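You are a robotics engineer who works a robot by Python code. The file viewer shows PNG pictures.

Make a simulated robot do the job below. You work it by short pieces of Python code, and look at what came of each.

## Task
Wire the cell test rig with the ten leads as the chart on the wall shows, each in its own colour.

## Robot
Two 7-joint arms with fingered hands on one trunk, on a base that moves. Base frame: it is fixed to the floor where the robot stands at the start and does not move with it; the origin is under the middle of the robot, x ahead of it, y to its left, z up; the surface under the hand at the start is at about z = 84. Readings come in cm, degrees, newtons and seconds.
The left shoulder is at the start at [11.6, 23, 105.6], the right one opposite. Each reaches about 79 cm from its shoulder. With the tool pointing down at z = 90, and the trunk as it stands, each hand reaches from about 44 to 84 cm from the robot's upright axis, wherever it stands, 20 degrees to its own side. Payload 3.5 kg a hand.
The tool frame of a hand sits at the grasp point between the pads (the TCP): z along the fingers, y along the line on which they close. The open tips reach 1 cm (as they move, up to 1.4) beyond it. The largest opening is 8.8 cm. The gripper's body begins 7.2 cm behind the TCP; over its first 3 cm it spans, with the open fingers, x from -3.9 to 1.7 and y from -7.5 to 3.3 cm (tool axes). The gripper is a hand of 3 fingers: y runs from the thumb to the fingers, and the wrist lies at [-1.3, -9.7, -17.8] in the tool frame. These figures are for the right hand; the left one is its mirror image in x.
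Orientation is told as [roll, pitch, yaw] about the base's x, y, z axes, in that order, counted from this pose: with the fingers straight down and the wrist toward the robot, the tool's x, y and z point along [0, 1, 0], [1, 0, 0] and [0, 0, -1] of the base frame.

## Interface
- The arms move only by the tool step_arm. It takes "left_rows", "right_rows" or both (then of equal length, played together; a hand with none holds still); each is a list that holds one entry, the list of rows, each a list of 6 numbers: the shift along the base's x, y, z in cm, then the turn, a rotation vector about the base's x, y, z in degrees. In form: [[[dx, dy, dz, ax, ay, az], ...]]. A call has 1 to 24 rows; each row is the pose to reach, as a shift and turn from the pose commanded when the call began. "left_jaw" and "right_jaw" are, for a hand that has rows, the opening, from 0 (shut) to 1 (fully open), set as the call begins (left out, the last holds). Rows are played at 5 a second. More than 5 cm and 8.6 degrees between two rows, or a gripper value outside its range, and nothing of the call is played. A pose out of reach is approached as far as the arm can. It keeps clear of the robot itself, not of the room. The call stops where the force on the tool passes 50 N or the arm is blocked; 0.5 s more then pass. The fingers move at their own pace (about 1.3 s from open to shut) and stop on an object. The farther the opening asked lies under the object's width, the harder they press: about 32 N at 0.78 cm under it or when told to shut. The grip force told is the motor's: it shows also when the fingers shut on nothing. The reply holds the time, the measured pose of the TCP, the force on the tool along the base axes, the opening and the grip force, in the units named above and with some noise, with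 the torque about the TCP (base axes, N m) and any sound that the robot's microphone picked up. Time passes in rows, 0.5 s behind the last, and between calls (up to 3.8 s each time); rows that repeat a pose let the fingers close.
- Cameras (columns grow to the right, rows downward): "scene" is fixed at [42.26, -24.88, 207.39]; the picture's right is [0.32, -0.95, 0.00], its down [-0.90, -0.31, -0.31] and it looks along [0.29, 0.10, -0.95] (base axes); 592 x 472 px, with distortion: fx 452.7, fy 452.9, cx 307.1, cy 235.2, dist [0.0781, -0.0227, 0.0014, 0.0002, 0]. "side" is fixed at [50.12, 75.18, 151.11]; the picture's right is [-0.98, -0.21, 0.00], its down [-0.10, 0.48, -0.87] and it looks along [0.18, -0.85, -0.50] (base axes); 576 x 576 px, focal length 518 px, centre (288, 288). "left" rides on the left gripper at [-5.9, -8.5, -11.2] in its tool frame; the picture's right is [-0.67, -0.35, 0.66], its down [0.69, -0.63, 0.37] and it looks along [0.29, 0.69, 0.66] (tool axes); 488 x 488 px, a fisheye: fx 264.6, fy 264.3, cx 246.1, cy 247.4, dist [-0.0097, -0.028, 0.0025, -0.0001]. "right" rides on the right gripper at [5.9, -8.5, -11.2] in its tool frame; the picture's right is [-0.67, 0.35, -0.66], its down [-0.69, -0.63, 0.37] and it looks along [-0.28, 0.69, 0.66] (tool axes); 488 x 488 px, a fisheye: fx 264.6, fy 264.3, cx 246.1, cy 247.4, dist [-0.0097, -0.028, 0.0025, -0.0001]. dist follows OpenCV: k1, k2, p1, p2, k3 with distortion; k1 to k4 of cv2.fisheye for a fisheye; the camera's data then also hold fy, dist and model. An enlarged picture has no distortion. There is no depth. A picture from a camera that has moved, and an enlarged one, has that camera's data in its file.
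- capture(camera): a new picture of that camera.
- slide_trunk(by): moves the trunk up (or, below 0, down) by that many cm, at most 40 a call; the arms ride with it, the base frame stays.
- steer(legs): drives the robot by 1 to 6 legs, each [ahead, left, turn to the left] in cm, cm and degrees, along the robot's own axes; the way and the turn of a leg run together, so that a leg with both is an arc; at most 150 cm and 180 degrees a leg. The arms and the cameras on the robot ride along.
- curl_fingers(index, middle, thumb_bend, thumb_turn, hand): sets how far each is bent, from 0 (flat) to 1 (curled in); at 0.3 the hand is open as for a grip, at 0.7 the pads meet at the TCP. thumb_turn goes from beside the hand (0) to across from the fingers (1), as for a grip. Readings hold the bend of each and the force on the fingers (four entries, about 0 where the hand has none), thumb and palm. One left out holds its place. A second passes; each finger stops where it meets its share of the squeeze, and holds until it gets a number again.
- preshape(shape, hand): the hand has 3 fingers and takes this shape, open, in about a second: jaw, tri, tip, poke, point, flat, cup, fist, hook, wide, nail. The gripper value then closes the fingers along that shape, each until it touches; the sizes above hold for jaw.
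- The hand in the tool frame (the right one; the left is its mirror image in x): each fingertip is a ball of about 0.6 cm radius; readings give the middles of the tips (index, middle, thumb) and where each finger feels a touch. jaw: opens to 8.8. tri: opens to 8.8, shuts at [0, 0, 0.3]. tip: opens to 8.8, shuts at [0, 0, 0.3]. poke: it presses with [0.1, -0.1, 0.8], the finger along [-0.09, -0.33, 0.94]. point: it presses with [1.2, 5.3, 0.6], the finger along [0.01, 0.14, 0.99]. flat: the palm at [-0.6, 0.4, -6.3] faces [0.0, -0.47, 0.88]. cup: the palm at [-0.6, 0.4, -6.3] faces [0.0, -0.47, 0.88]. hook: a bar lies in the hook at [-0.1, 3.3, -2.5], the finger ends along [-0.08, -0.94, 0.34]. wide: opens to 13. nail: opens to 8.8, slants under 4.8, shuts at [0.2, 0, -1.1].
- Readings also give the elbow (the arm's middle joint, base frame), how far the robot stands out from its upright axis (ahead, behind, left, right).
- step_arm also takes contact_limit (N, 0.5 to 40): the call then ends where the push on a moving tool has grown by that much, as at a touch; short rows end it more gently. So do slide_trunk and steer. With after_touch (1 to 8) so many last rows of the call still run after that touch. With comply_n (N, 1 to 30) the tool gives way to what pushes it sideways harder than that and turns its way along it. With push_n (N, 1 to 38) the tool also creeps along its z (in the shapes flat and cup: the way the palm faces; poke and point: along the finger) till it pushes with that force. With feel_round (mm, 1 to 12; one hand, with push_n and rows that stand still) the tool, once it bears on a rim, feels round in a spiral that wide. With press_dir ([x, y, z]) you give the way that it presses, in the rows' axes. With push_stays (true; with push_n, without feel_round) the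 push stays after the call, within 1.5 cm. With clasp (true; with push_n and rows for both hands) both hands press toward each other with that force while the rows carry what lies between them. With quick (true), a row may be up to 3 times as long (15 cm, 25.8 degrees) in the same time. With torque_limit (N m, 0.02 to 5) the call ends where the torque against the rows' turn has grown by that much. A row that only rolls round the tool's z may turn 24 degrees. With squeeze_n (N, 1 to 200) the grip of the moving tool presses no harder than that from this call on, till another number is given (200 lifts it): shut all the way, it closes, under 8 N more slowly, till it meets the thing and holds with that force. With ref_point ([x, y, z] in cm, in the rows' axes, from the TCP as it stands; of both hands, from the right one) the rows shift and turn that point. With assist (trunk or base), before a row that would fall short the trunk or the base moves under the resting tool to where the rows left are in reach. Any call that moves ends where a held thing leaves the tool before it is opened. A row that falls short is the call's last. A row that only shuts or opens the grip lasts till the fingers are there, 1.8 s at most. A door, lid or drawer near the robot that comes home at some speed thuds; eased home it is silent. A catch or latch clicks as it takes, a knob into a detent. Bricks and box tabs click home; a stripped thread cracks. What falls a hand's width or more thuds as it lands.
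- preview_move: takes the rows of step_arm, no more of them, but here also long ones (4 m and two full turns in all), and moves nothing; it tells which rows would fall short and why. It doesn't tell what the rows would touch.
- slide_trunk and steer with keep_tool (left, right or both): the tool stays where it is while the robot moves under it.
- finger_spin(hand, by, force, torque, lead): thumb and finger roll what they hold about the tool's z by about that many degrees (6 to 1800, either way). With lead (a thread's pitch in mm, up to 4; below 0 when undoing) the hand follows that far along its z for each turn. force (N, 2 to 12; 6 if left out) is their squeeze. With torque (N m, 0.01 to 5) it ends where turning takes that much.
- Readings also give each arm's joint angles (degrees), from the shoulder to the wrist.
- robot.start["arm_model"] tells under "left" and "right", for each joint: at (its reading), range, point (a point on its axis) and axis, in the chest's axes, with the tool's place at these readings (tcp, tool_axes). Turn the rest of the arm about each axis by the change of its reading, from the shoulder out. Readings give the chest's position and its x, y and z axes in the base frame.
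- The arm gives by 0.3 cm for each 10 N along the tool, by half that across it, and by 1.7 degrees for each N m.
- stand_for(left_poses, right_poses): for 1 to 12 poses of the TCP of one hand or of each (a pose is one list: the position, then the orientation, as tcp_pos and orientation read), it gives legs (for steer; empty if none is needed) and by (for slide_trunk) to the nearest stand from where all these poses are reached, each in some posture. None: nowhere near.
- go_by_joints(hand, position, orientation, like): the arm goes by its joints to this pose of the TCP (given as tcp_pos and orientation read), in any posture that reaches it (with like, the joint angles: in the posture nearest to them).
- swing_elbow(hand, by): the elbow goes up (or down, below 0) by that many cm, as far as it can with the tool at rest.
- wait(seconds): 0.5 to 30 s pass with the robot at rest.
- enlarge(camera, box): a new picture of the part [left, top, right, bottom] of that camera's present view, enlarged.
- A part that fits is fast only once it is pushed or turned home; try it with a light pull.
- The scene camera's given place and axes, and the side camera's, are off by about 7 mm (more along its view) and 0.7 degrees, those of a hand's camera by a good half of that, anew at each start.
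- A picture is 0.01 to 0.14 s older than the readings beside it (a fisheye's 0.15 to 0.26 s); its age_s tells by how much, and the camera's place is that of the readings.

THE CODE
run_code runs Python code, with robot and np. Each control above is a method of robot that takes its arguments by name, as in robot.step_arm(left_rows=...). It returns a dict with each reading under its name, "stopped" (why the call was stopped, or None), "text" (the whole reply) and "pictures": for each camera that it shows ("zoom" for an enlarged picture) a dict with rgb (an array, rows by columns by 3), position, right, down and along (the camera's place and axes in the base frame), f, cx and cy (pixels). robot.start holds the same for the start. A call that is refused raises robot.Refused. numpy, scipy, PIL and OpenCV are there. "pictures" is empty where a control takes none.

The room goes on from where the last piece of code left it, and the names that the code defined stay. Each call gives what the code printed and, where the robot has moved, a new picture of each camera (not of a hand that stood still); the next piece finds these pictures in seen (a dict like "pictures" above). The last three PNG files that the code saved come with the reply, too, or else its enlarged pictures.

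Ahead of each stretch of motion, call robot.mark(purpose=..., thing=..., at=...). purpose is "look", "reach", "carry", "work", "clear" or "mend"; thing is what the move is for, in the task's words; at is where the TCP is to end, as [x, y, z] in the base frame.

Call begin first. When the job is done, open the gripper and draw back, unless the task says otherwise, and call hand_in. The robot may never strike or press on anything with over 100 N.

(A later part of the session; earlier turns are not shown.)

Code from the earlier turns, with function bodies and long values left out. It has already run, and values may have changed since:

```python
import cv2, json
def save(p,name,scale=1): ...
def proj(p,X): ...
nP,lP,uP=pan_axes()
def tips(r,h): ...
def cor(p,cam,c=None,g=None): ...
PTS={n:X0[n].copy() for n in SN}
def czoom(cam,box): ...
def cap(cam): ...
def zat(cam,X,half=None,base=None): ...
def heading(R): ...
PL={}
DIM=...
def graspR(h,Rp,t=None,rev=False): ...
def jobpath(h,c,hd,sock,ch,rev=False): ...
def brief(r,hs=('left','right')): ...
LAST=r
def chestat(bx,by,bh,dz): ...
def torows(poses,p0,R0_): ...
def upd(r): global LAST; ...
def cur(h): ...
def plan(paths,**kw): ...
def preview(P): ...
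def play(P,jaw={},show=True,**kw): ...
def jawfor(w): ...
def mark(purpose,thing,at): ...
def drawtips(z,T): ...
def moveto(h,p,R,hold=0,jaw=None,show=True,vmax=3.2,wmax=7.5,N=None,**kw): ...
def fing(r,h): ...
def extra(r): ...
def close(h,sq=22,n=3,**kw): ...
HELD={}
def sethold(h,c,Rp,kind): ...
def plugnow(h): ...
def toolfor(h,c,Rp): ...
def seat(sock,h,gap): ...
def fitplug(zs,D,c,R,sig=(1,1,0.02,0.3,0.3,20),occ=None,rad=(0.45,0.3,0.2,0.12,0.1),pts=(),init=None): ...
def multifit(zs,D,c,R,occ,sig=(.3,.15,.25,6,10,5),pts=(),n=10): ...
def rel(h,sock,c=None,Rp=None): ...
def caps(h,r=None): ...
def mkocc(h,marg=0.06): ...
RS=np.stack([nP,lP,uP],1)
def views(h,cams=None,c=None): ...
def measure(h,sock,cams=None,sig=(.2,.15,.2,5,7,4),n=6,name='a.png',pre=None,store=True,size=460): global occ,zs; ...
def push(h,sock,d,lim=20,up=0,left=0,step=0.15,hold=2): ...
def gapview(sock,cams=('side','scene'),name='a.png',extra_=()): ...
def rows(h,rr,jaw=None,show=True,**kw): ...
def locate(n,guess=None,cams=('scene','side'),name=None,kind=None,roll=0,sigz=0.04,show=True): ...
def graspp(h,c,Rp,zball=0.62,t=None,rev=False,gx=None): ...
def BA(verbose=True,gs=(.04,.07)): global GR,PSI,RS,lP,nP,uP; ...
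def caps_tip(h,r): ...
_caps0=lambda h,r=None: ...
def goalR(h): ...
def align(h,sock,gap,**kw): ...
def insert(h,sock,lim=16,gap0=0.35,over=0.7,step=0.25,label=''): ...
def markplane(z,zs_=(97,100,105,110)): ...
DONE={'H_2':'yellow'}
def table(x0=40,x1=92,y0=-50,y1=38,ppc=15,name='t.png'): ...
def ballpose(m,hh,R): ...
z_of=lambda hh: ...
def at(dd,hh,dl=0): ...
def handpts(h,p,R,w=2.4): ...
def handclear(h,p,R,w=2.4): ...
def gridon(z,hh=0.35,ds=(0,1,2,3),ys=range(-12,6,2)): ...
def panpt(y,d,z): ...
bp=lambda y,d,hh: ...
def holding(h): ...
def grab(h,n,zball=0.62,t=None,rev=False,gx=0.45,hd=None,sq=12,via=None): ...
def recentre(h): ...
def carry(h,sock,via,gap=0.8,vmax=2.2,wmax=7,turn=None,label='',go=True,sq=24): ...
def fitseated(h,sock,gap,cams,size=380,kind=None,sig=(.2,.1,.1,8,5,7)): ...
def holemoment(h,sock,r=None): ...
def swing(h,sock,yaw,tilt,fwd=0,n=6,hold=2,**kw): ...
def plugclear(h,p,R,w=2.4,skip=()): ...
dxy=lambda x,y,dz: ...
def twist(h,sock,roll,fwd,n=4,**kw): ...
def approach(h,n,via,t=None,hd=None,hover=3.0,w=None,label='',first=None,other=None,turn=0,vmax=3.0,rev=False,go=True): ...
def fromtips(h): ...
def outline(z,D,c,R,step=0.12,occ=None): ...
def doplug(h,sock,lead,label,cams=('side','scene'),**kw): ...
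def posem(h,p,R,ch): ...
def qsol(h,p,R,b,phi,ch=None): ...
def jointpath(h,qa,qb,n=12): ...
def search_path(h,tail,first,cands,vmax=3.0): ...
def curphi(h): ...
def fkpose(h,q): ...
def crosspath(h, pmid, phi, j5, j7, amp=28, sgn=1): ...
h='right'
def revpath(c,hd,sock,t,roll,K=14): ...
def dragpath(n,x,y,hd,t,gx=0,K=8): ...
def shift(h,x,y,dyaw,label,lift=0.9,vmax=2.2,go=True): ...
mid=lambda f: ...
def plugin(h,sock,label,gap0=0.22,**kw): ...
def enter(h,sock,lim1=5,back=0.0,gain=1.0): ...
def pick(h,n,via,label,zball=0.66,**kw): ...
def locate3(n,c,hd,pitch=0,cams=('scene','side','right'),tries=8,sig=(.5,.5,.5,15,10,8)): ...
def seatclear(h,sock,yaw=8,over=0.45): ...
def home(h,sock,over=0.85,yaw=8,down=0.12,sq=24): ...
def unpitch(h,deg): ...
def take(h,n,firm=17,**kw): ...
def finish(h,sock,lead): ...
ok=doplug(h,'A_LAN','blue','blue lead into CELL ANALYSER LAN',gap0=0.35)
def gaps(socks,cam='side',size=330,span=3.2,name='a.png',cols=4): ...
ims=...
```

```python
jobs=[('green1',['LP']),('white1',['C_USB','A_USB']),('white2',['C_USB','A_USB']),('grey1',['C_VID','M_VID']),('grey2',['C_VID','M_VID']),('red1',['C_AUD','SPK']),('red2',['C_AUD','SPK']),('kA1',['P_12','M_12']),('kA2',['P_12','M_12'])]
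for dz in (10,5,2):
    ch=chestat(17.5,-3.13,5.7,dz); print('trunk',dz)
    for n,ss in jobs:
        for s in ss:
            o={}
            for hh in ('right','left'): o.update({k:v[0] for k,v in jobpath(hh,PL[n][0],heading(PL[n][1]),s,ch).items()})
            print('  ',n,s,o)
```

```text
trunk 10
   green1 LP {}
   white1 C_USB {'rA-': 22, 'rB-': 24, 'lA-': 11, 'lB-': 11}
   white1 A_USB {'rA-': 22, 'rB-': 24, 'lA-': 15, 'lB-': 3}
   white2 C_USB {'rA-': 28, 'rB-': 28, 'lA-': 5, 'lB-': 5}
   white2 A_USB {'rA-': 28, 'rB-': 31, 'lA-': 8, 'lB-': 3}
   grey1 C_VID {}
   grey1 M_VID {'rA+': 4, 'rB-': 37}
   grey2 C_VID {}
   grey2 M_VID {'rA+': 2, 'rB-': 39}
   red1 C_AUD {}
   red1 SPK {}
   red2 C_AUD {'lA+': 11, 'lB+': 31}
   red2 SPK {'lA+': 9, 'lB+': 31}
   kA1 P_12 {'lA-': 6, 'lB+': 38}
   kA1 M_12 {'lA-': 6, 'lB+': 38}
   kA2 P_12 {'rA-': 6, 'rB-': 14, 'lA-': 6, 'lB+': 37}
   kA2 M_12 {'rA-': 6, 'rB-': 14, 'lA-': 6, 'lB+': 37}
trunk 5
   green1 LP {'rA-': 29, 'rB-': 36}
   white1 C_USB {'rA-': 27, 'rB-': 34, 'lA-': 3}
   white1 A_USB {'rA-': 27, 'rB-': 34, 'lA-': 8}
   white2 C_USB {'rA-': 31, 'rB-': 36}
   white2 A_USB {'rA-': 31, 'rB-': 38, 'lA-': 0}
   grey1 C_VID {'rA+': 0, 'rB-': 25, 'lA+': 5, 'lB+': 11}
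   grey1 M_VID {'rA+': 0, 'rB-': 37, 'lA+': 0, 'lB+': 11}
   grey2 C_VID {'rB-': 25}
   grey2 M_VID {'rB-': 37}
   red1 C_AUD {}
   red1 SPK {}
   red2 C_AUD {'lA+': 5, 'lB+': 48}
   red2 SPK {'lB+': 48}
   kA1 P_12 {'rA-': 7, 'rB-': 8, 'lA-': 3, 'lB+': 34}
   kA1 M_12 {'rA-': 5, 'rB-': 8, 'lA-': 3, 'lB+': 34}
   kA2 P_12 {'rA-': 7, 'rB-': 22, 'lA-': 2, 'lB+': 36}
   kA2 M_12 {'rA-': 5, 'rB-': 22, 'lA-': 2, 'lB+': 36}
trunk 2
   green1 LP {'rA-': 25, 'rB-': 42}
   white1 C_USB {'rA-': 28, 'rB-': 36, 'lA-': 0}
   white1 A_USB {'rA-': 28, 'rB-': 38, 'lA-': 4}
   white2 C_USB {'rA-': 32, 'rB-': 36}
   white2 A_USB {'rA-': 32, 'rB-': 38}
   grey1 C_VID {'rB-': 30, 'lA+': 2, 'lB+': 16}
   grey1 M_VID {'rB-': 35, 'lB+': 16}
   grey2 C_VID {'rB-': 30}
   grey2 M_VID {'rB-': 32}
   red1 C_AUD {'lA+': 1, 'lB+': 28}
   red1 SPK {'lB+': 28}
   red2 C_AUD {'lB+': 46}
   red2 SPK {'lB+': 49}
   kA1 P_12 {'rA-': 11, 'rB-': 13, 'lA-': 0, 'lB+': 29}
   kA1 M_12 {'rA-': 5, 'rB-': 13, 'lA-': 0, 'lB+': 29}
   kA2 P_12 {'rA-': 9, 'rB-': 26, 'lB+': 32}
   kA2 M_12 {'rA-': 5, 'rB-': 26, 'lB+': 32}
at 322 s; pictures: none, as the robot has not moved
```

```python
z=czoom('side',[330,250,576,560]); im=z['rgb'].copy()
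for y in (-20,-10,0,10,20):
    for zz in (84.18,):
        u,v=proj(z,[41.7-0.1*y,y,zz])[0]; cv2.circle(im,(int(u),int(v)),3,(255,0,0),-1)
save(im,'a.png'); z=czoom('scene',[120,320,340,471]); save(z['rgb'],'b.png')
print(robot.start['text'][-900:]); print(LAST['text'][-420:])
```

```text
tips: [[-0.46, 4.86, 0.22], [0.88, 4.97, 0.34], [-0.02, -4.96, 0.09]]
left_joint angles: [136.7, 69.1, -68.1, 97.7, 136.7, -122.6, 102.3]
left_elbow: [30.5, 39.47, 122.69]
right_tcp_pos: [49.54, -24.56, 119.81]
right_orientation: [-0.1, 0.1, -0.1]
right_wrist_force: [0.2, 0.9, -0.3]
right_moment: [0.01, 0.02, -0.02]
right_gripper_width: 8.76
right_gripper_force: 0.0
right_shape: jaw
right_bend: [0.3, 0.3, 0.3, 0.97]
right_finger forces: [0.1, 0.0, 0.0, 0.0, 0.0, 0.0]
right_fingertips: [[0.47, 4.92, 0.22], [-0.9, 4.96, 0.3], [-0.01, -4.99, 0.2]]
right_joint angles: [133.2, 82.1, -62.7, 98.6, 141.6, -127.3, 93.6]
right_elbow: [26.64, -44.71, 120.64]
trunk travel left (down, up): [-12.5, 33.0]
robot x, y, heading: [0.04, -0.01, 0.1]
stands out: [57.6, 23.7, 46.1, 51.6]
chest position: [5.9, -0.04, 103.95]
chest axes: [[0.9584, 0.0001, -0.2853], [0.0, 1.0, 0.0003], [0.2853, -0.0003, 0.9584]]
]]
right_joint angles: [90.1, 68.1, -83.6, 73.1, -57.5, 61.0, 66.4]
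right_elbow: [51.05, -44.14, 120.58]
right joints allow a turn about the tool's z of: [40.0, -240.0]
trunk travel left (down, up): [-23.2, 22.2]
robot x, y, heading: [17.5, -3.13, 5.7]
stands out: [63.8, 25.3, 59.2, 50.9]
chest position: [18.9, -3.0, 115.65]
chest axes: [[0.9862, 0.0966, -0.1344], [-0.0975, 0.9952, -0.0002], [0.1338, 0.0133, 0.9909]]
at 322 s; pictures: a.png, b.png
```

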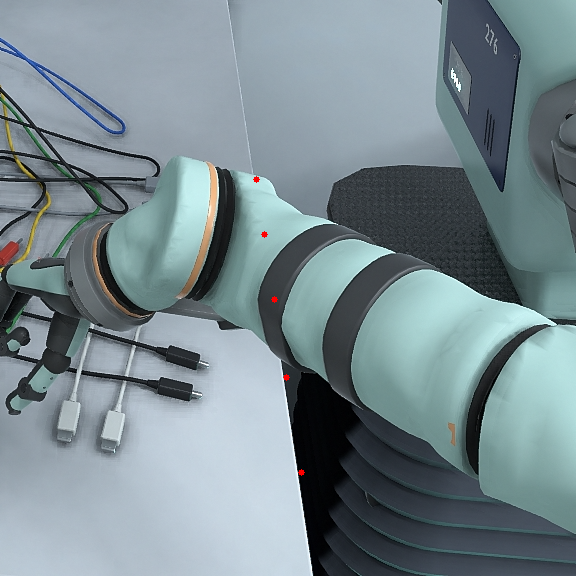

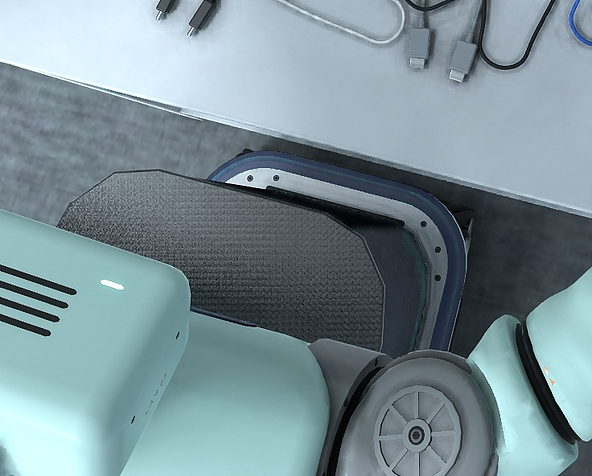

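```python
s0=robot.start['pictures']; out=[]
for k in ('scene','side'):
    z=cor(s0[k],k); im=cv2.resize(z['rgb'],None,fx=1.3,fy=1.3,interpolation=cv2.INTER_CUBIC)
    for zz,col in ((84,(255,0,0)),(74,(0,255,0))):
        for y in (-10,0,10,20):
            u,v=proj(z,[24,y,zz])[0]*1.3; cv2.circle(im,(int(u),int(v)),3,col,-1)
    out.append(np.pad(im,((0,750-im.shape[0]),(0,0),(0,0))))
save(np.hstack(out),'a.png')
```

```text
at 322 s; pictures: a.png
```

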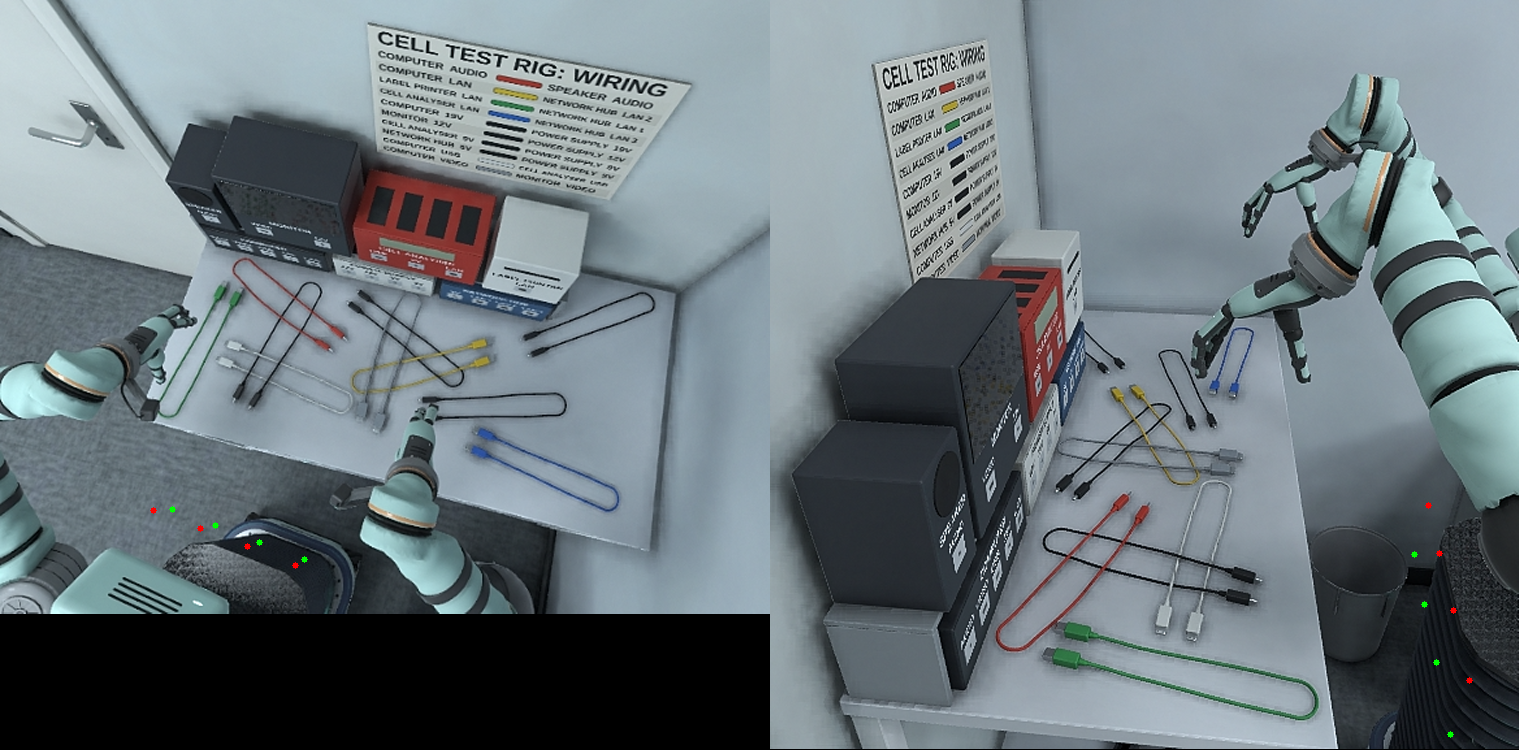

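```python
Rpr=graspR(h,RS,32)
def presspose(h,s,d): return PTS[s]-nP*d-graspR(h,RS,32)[:,2]*0.28
p0,R0_=cur(h); ph=presspose(h,'H_3',4.6)+[0,0,2.6]
P=plan({h:[(p0-R0_[:,2]*3-nP*1.0,R0_),(ph+[-0.5,2,9.5],Rpr),(ph+[0,0,8],Rpr)]},vmax=2.8)
txt=preview(P); print(txt,min(handclear(h,p,R).min() for p,R in P[h][2:]))
if txt.startswith('every row'):
    mark('reach','blue plug in NETWORK HUB LAN 3',presspose(h,'H_3',4.2))
    r=play(P,jaw={h:jawfor(2.7)})
    r=upd(robot.slide_trunk(by=-8)); brief(r); extra(r); print(r['chest position'],ph)
```

```text
every row is in reach
right fingertips at the last pose, as now bent (base frame): [[81.1, -36.6, 98.7], [79.7, -39.1, 102.7], [81.4, -40.6, 98.8]] 3.3
t 324.3 stopped: None
  right [ 81.17 -38.65  99.13] [-32.1  -0.5  95.7] F [0.5 0.7 0.2] w 2.94 g 0.0 q [ 78.  82. -79.  67. -50.  66.  44.]
t 325.9 stopped: None
  left [61.78 30.   92.87] [ 30.4   0.  -44.7] F [0.5 0.7 0.1] w 2.42 g 0.0 q [ 60. 105. -47. 139.  74. -53.  27.]
  right [ 80.94 -38.59  91.18] [-32.1  -0.3  95.7] F [-0.3 -1.  -0.7] w 2.94 g 0.0 q [ 68.  90. -58.  78. -59.  66.  51.]
[21.98, -2.73, 106.96] [ 81.13 -38.72  91.01]
at 326 s; pictures: scene, right, left, side
```

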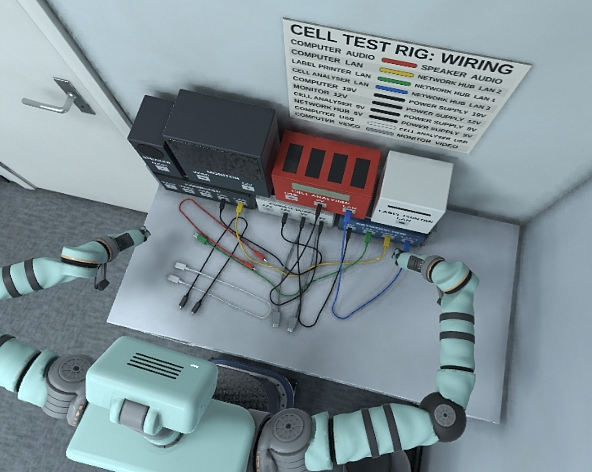

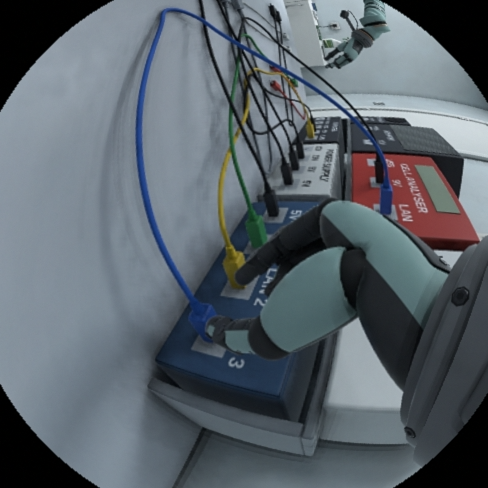

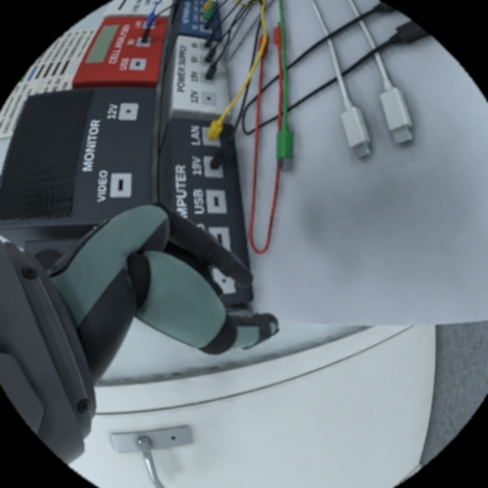

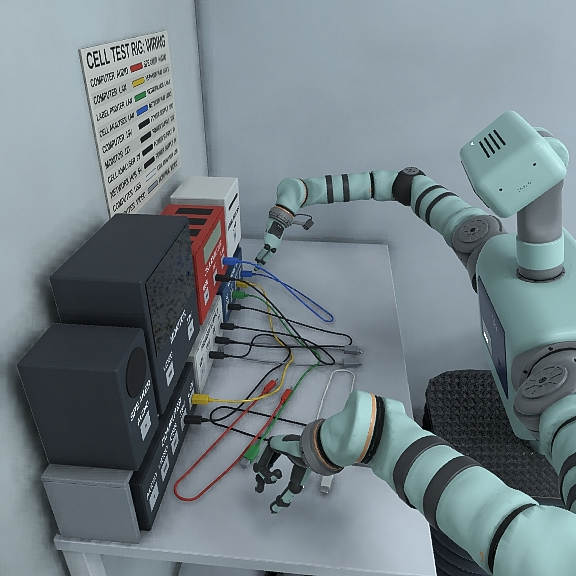

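```python
def press(h,s,label,w=0.95,lim=10,pre=()):
    Rp_=graspR(h,RS,32); p1=presspose(h,s,4.3)
    mark('work',label,presspose(h,s,3.4))
    P=plan({h:list(pre)+[(p1+[0,0,1.3]-nP*0.2,Rp_),(p1,Rp_)]},vmax=1.6 if pre else 0.9); P[h]+=[P[h][-1]]
    r=play(P,jaw={h:jawfor(w)},show=False,**({} if pre else {'contact_limit':4})); T=tips(r,h); print((T[[0,2]]-PTS[s])@RS,r['stopped'],r[h+'_finger forces'])
    if r['stopped']: return
    e=(T[[0,2]].mean(0)-PTS[s])@RS; cor_=-lP*e[1]-uP*e[2]
    r=rows(h,[cor_+nP*0.22*(i+1) for i in range(7)]+[cor_+nP*1.54],contact_limit=lim); fing(r,h); print((tips(r,h)[[0,2]]-PTS[s])@RS)
press(h,'H_3','blue plug, pressed fully home in NETWORK HUB LAN 3')
gaps(['H_3','H_1','H_2'],cols=3); save(gapview('H_3',(h,'side','scene')),'b.png')
```

```text
[[-4.06  1.11 -0.6 ]
 [-4.14 -1.28 -0.48]] None [0.1, 0.1, 0.1, 0.0, 0.1, 0.1]
t 330.0 stopped: None
  right [ 83.16 -38.44  88.74] [-32.    0.1  95.6] F [-0.4  0.7  0.6] w 1.05 g 3.4 q [ 69.  84. -60.  71. -60.  67.  49.]
  F in panel axes [-0.33  0.74  0.6 ]
  tips [[0.12, 1.03, 0.28], [-0.74, -0.31, -4.28], [0.13, -1.29, 0.23]] ff [6.5, 0.0, 0.0, 0.0, 6.5, 0.1] M [0.0, -0.02, 0.0] | base z [88.44 92.76 88.48]
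[[-2.65  1.1   0.27]
 [-2.69 -1.22  0.31]]
at 330 s; pictures: scene, right, side, a.png, b.png
```

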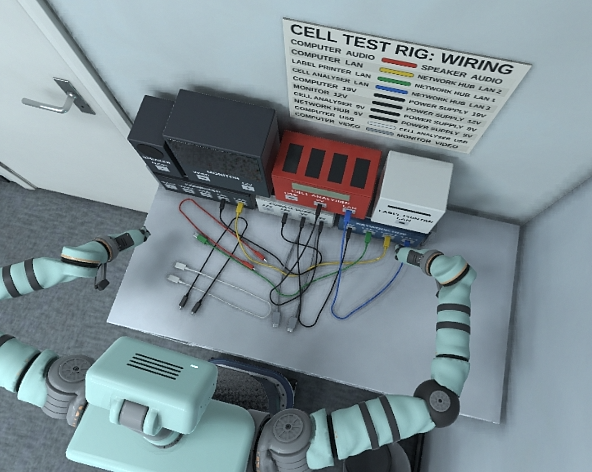

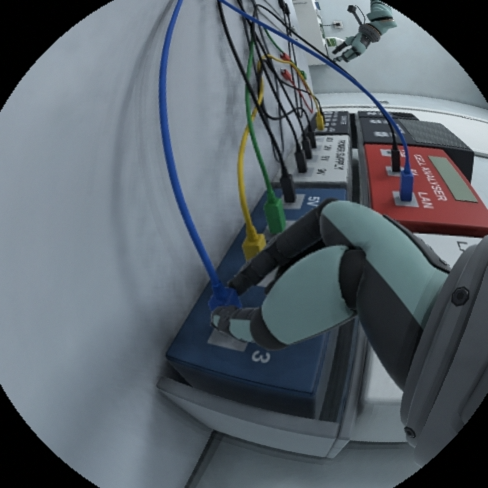

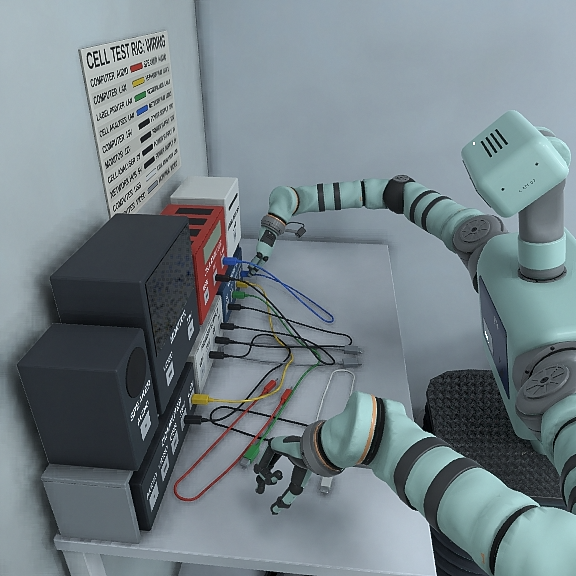

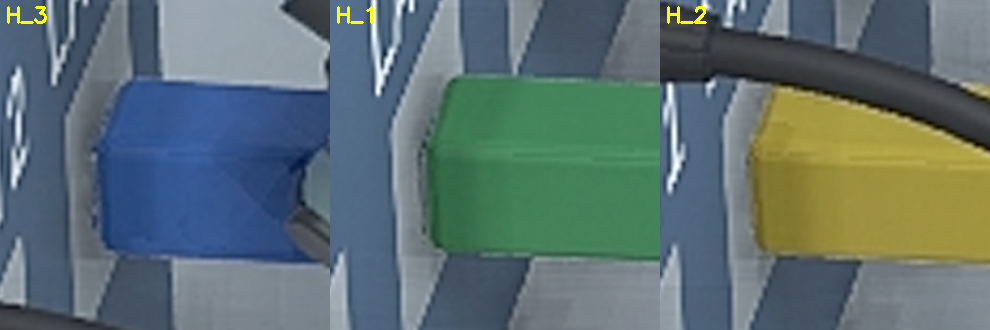

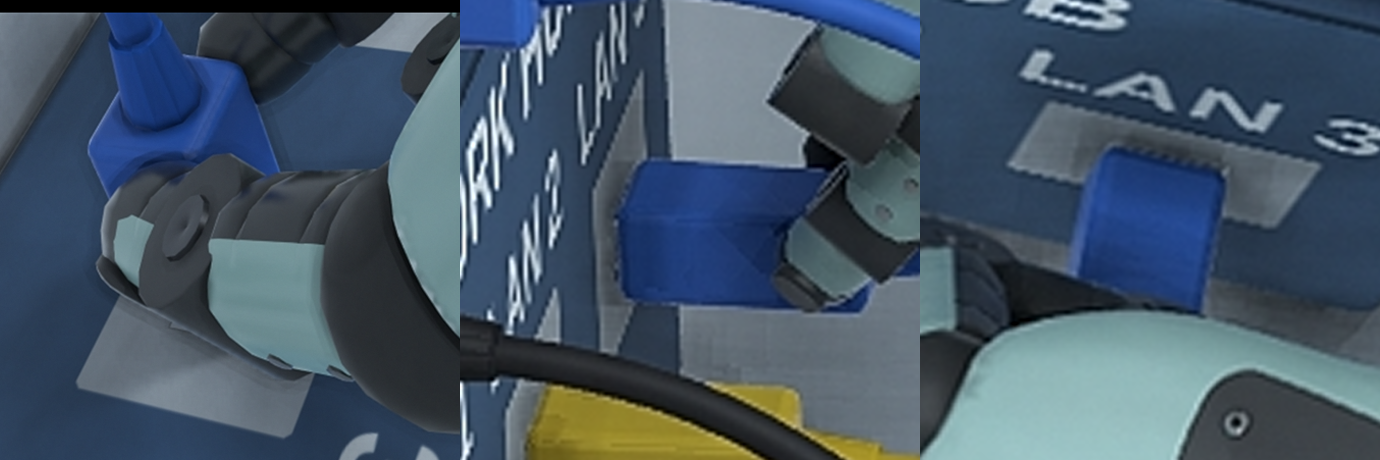

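```python
r=rows(h,[[0,0,0]]+[nP*0.15*(i+1)-uP*0.04*(i+1) for i in range(4)]+[nP*0.6-uP*0.16],jaw=0.0,squeeze_n=15,contact_limit=9); fing(r,h)
gaps(['H_3','H_1','H_2'],cols=3)
```

```text
t 332.1 stopped: stopped in row 6 (right hand): the force on the tool changed by as much as was asked; the commanded pose now lies on the row's line, as far along as the tool got
  right [ 83.57 -38.48  88.71] [-32.1   0.   95.7] F [-4.1 -1.2  1.9] w 0.97 g 15.0 q [ 69.  83. -60.  70. -61.  68.  48.]
  > stopped in row 6 (right hand): the force on the tool changed by as much as was asked; the commanded pose now lies on the row's line, as far along as the tool got
  F in panel axes [-4.2  -0.78  1.9 ]
  tips [[0.59, 0.89, 0.29], [-0.72, -0.16, -4.86], [0.45, -1.24, 0.19]] ff [14.6, 0.0, 0.1, 0.0, 15.5, 0.0] M [0.02, 0.01, 0.0] | base z [88.15 93.21 88.31]
at 332 s; pictures: scene, side, a.png
```

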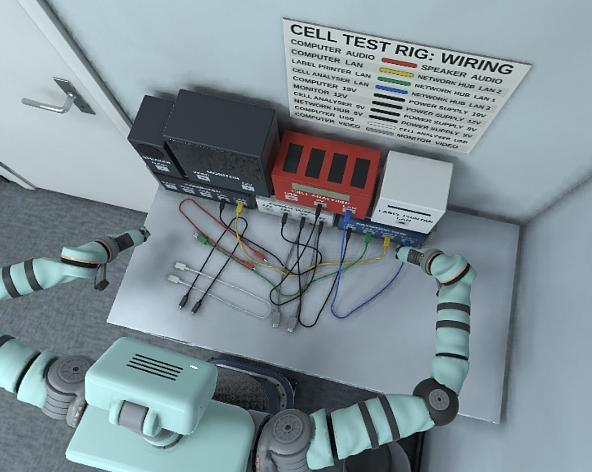

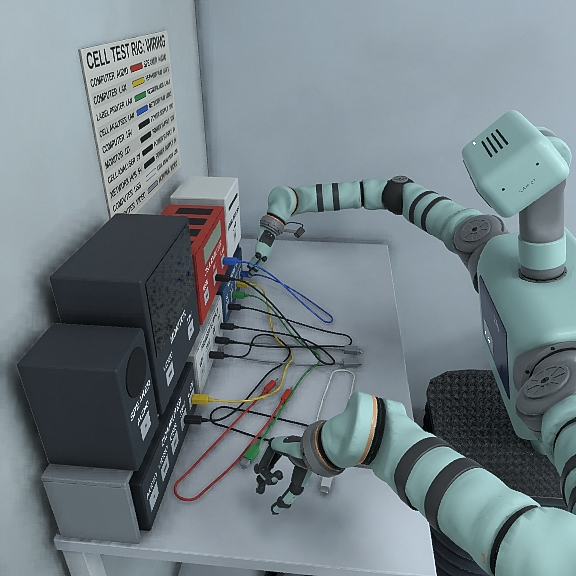

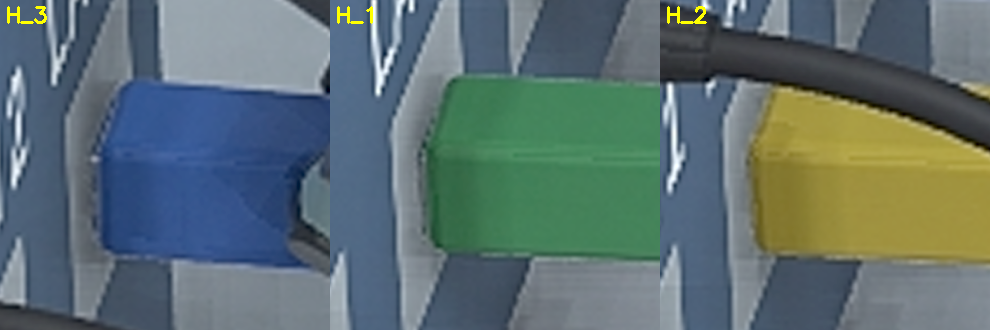

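```python
r=rows(h,[uP*0.12,uP*0.15]+[nP*0.16*(i+1)+uP*0.15 for i in range(5)]+[nP*0.8+uP*0.15]*2,jaw=0.0,squeeze_n=24,contact_limit=20); fing(r,h); print(holemoment(h,'H_3'),(tips(r,h)[[0,2]]-PTS['H_3'])@RS)
gaps(['H_3','H_1','H_2'],cols=3); save(gapview('H_3',(h,'side','scene')),'b.png')
```

```text
t 334.2 stopped: None
  right [ 83.79 -38.57  88.96] [-31.7   0.2  96. ] F [-14.9  -1.9   0.5] w 0.93 g 23.8 q [ 71.  82. -60.  68. -62.  70.  48.]
  F in panel axes [-15.02  -0.4    0.5 ]
  tips [[0.13, 1.04, 0.29], [-0.72, -0.16, -4.86], [0.66, -1.03, 0.25]] ff [23.9, 0.0, 0.0, 0.0, 24.4, 0.0] M [-0.06, 0.07, 0.16] | base z [88.64 93.47 88.4 ]
[-5.01 -3.28 15.06] [[-2.05  0.92  0.47]
 [-2.51 -1.15  0.24]]
at 334 s; pictures: scene, right, side, a.png, b.png
```

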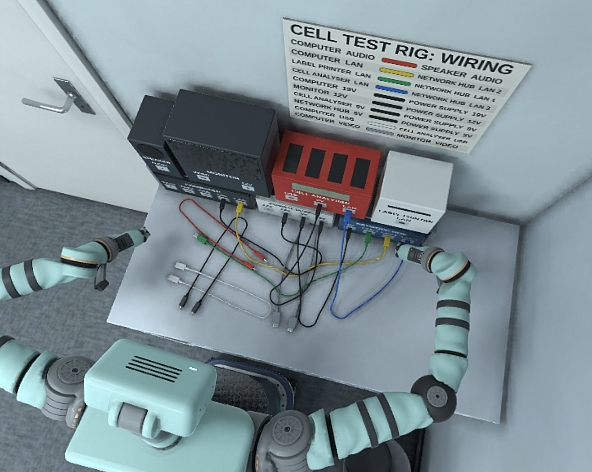

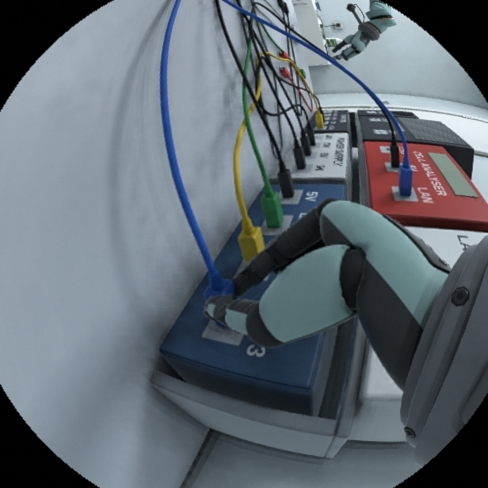

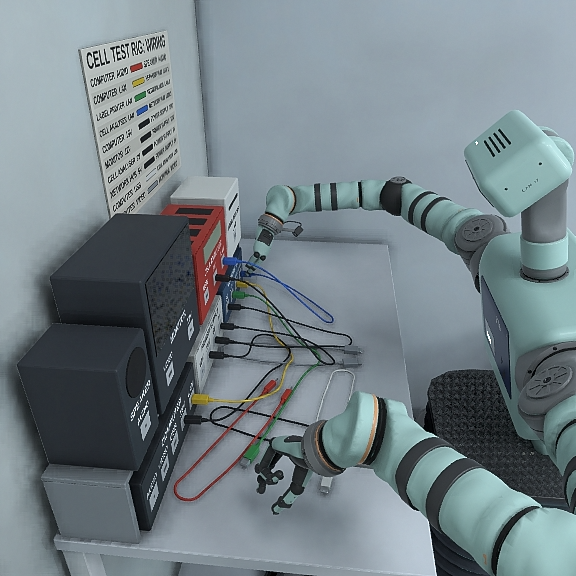

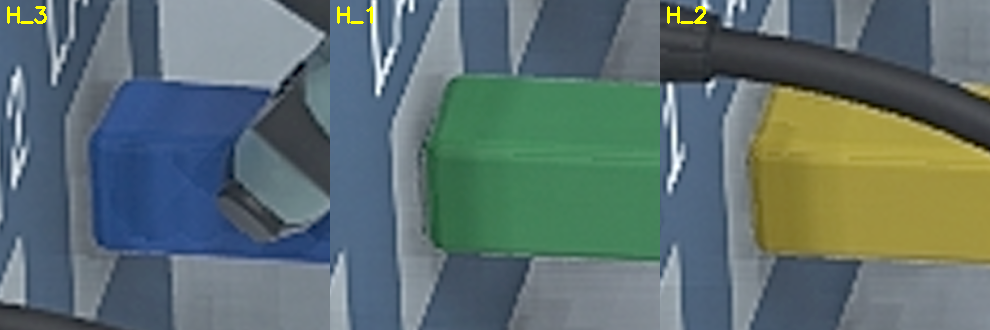

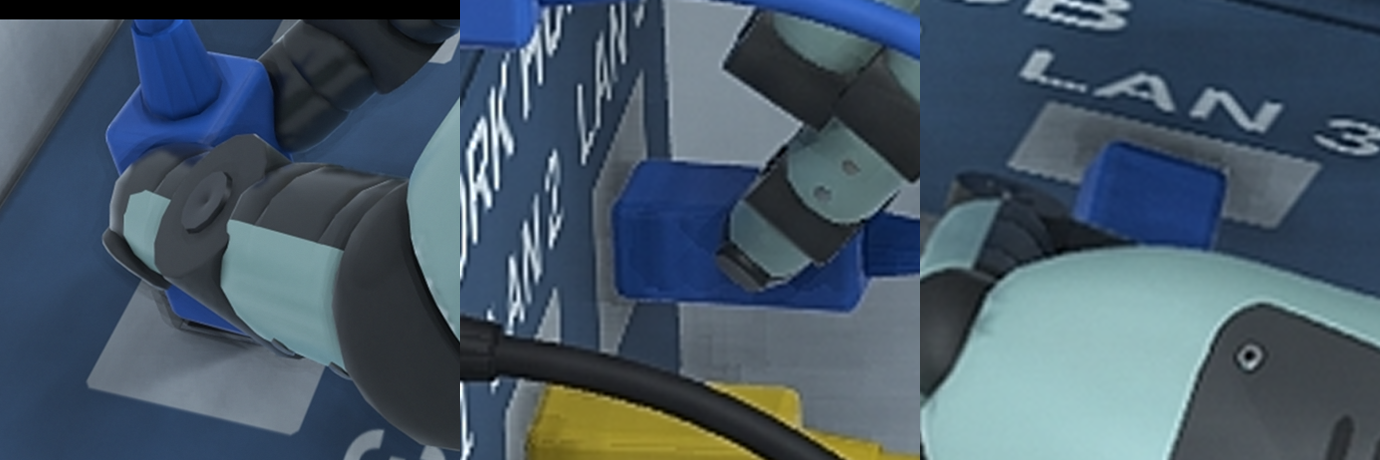

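```python
r=swing(h,'H_3',8,0,fwd=0.1,n=4,hold=1,contact_limit=12)
save(gapview('H_3',(h,'side','scene')),'b.png')
mark('clear','blue lead',cur(h)[0]-cur(h)[1][:,2]*4)
r=rows(h,[-nP*0.25,-nP*0.45,-nP*0.5],jaw=jawfor(2.7)); 
save(gapview('H_3',(h,'side','scene')),'c.png'); gaps(['H_3','H_1','H_2'],cols=3)
```

```text
t 335.5 stopped: None
  right [ 84.02 -38.76  88.96] [-31.6  -0.2 103.8] F [-18.2   1.3   0.7] w 0.86 g 23.6 q [ 74.  78. -62.  58. -64.  82.  34.]
  F in panel axes [-17.98   3.11   0.7 ]
  tips [[0.11, 1.15, 0.43], [-0.72, -0.16, -4.86], [0.65, -0.84, 0.05]] ff [25.7, 0.0, 0.0, 0.0, 23.1, 0.0] M [-0.01, 0.09, 0.1] | base z [88.54 93.48 88.57]
  moment at hole [-2.79 -3.87 -1.78]
t 336.5 stopped: None
  right [ 84.03 -38.73  88.66] [-32.   -0.1 103.6] F [ 0.6 -0.1  0.9] w 2.44 g 0.1 q [ 73.  79. -61.  60. -63.  81.  35.]
  F in panel axes [ 0.59 -0.16  0.9 ]
at 336 s; pictures: scene, right, side, b.png, c.png, a.png
```

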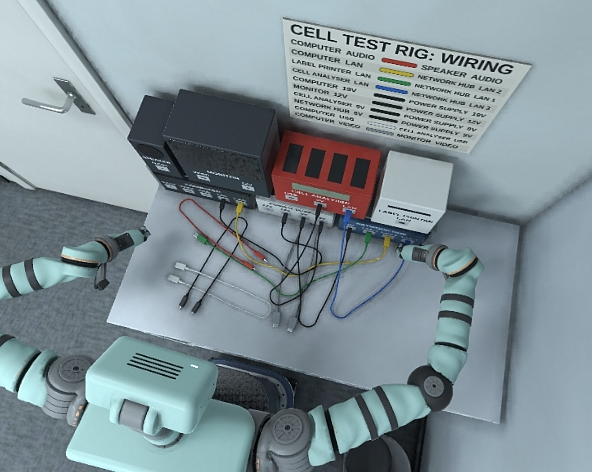

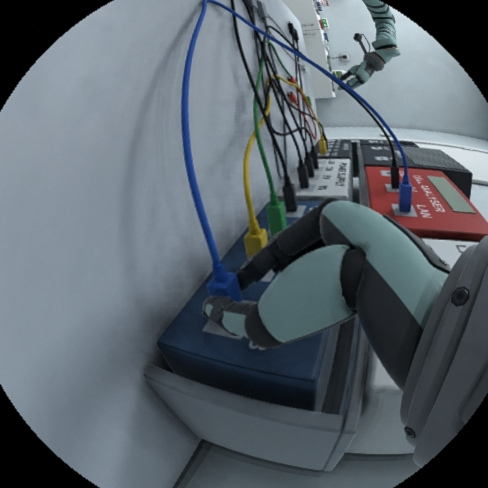

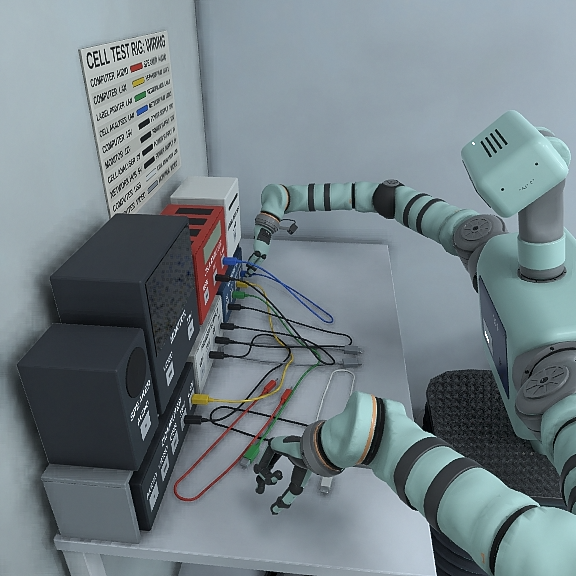

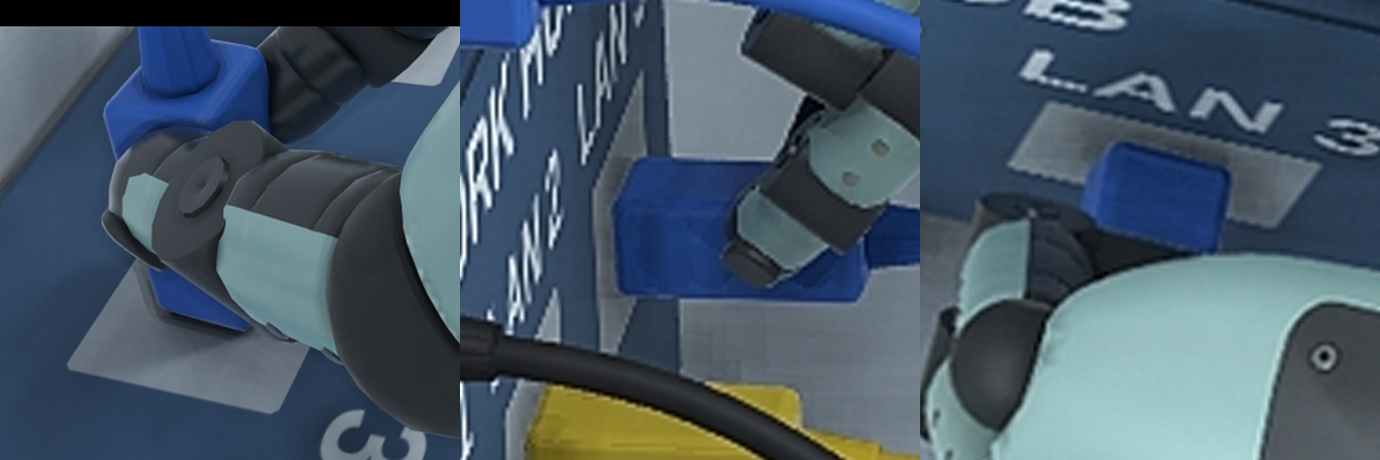

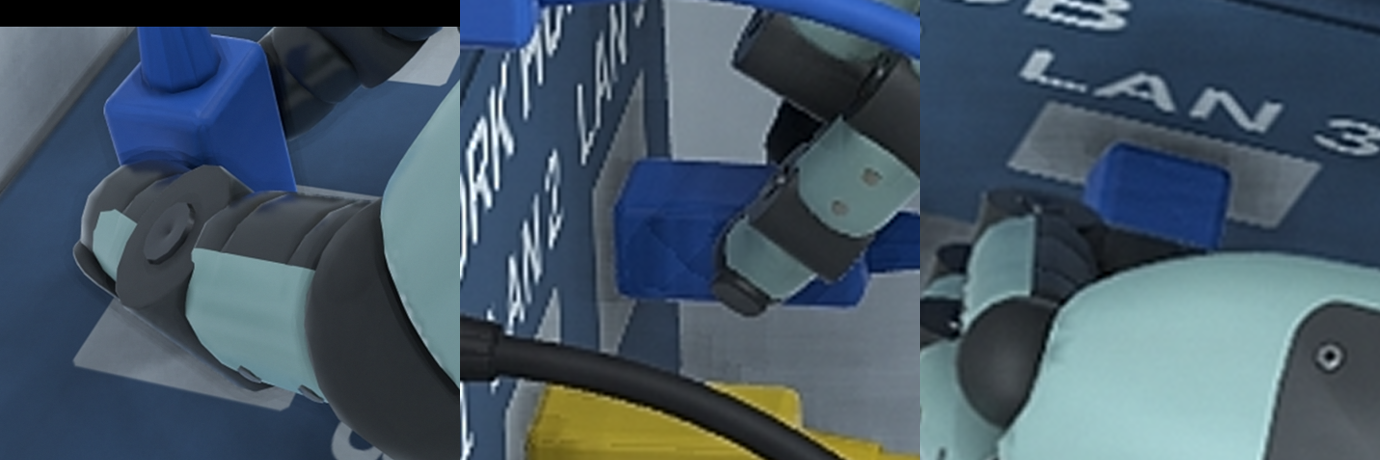

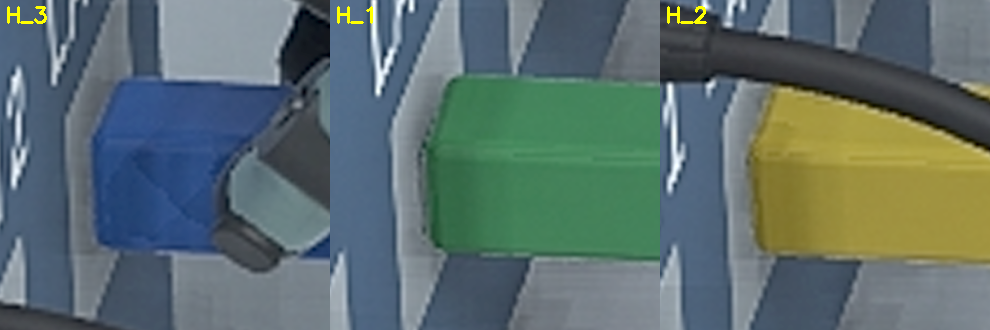

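```python
Rq=graspR(h,RS,30); pq=PTS['H_1']-nP*2.1-Rq[:,2]*0.28; p0,R0_=cur(h)
P=plan({h:[(p0-R0_[:,2]*3.2,R0_),(pq-Rq[:,2]*3.2,Rq),(pq-Rq[:,2]*1.2,Rq),(pq,Rq)]},vmax=1.9); P[h]+=[P[h][-1]]*2
txt=preview(P); print(txt,[plugclear(h,p,R,2.7,skip=('H_1','H_3')).min() for p,R in P[h]])
if txt.startswith('every row'):
    mark('reach','green plug in NETWORK HUB LAN 1',pq); r=play(P,jaw={h:jawfor(2.7)}); T=(tips(r,h)[[0,2]]-PTS['H_1'])@RS; print(T,r[h+'_finger forces'])
    if np.abs(T.mean(0)[1:]).max()<0.25 and not r['stopped']:
        mark('work','green plug, pressed fully home in NETWORK HUB LAN 1',pq+nP*0.1)
        r=close(h,18,n=2); sethold(h,PTS['H_1']-nP*1.6,RS,'lan')
        ok=home(h,'H_1',over=0.7,yaw=7,down=0.1); gaps(['H_3','H_1','H_2'],cols=3)
```

```text
every row is in reach
right fingertips at the last pose, as now bent (base frame): [[82.5, -25.8, 88.3], [80.8, -27.9, 93.0], [82.4, -29.4, 88.1]] [np.float64(2.1), np.float64(2.8), np.float64(3.0), np.float64(2.0), np.float64(1.8), np.float64(1.9), np.float64(1.6), np.float64(1.6), np.float64(2.4), np.float64(2.1), np.float64(1.5), np.float64(1.2), np.float64(1.2), np.float64(1.2)]
t 339.4 stopped: None
  right [ 82.41 -27.48  88.57] [-29.8   0.4  96.2] F [-0.4 -0.2 -0.4] w 2.86 g 0.1 q [ 74.  80. -62.  86. -71.  56.  74.]
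[[-2.21  2.26  0.06]
 [-2.13 -1.78  0.18]] [0.0, 0.0, 0.0, 0.0, 0.0, 0.0]
t 341.3 stopped: None
  right [ 82.41 -27.51  88.54] [-29.8   0.4  96.1] F [ 0.  -0.7  0.2] w 0.96 g 17.6 q [ 74.  80. -62.  86. -71.  56.  74.]
  tips [[0.07, 0.82, 0.29], [-0.69, -0.31, -4.48], [0.0, -1.39, 0.2]] ff [16.8, 0.0, 0.0, 0.1, 17.2, 0.1] M [-0.01, -0.01, -0.02] | base z [88.25 92.77 88.38]
  tip to H_1 (in,left,up) [1.2 0.  0. ] plug roll/pitch(down+)/yaw [ 0.  0. -0.]
t 343.3 stopped: None
  right [ 82.79 -27.62  88.7 ] [-29.6   0.  103.1] F [-13.5   0.3   2.6] w 0.86 g 23.9 q [ 75.  76. -61.  78. -68.  65.  60.]
  F in panel axes [-13.4    1.65   2.6 ]
  tips [[0.07, 0.82, 0.29], [-0.68, -0.24, -4.91], [0.31, -1.22, 0.19]] ff [25.3, 0.0, 0.0, 0.0, 23.6, 0.0] M [0.02, 0.06, -0.03] | base z [88.41 93.31 88.38]
  tip to H_1 (in,left,up) [1.57 0.29 0.15] plug roll/pitch(down+)/yaw [0.4 0.2 7. ]
  moment at hole [ 1.92  3.83 -5.24]
at 343 s; pictures: scene, right, side, a.png
```

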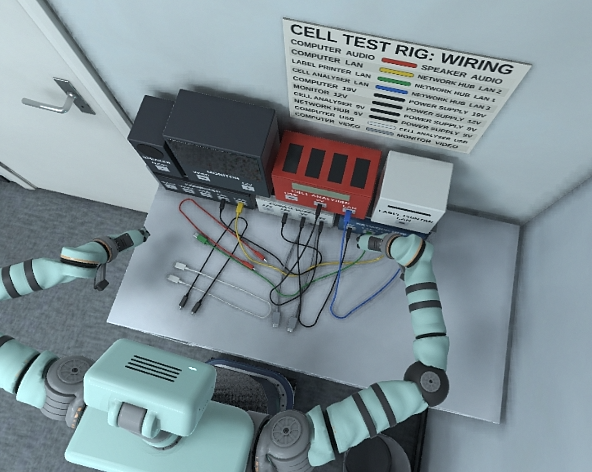

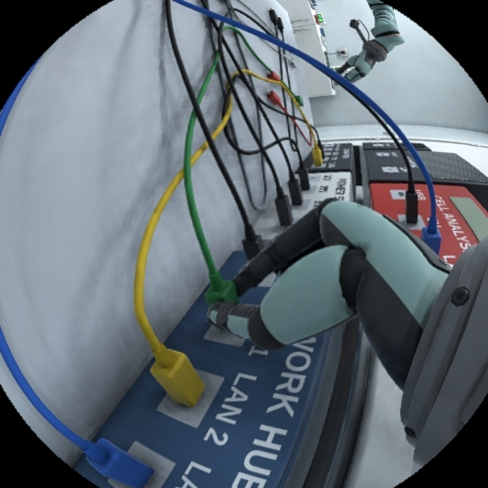

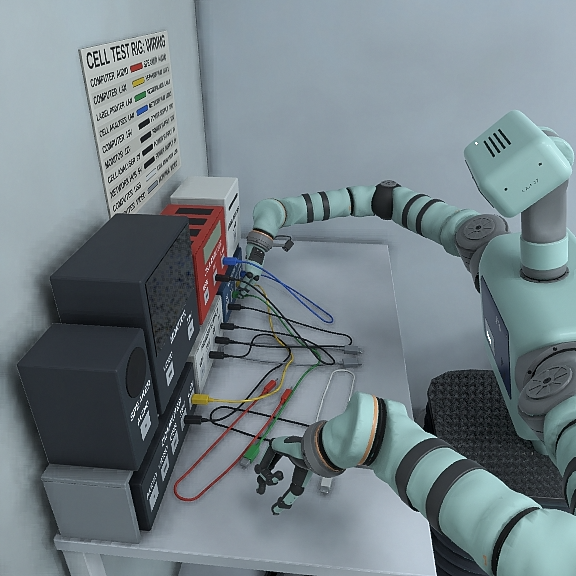

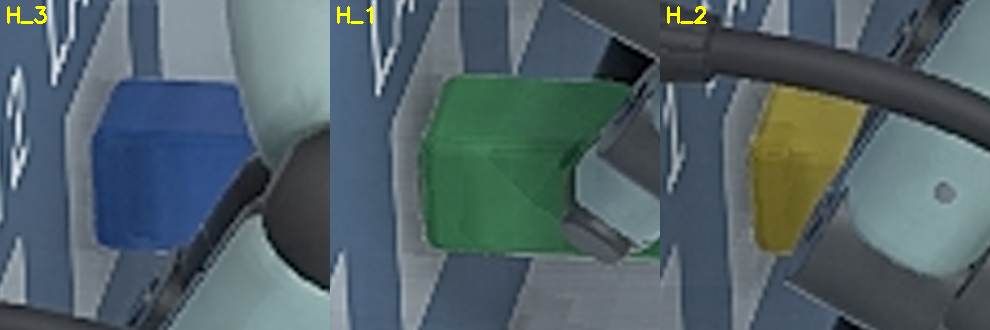

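```python
mark('clear','green lead',cur(h)[0]-cur(h)[1][:,2]*4)
r=rows(h,[-nP*0.25,-nP*0.45,-nP*0.5],jaw=jawfor(2.7),show=False); extra(r)
lab='green lead (LABEL PRINTER LAN to NETWORK HUB LAN 1)'
p0,R0_=cur(h)
ok=approach(h,'green1',via=[((74,-31,98),0.0),((67,-22,103),0.15),((65,-5,101),0.55),((66.5,10,94),0.9)],first=[(p0-R0_[:,2]*3.2-nP*0.6,R0_,0)],label=lab,w=2.2,vmax=3.4)
if ok:
    save(locate('green1',sigz=0.02),'b.png'); gaps(['H_3','H_1','H_2'],cols=3)
```

```text
24 every row is in reach | clear 0.5 5.4 at grasp 0.5 4.8
t 350.0 stopped: None
  right [68.37 16.05 88.02] [-29.9   0.2 164.6] F [ 0.   0.  -0.6] w 2.38 g 0.0 q [100.  18. -72.  57. -76.  86.  36.]
green1 [68.26 16.33 84.79] [ 1.3  -0.61 75.44] 0.42 d panel [12.05]
at 350 s; pictures: scene, right, side, b.png, a.png
```

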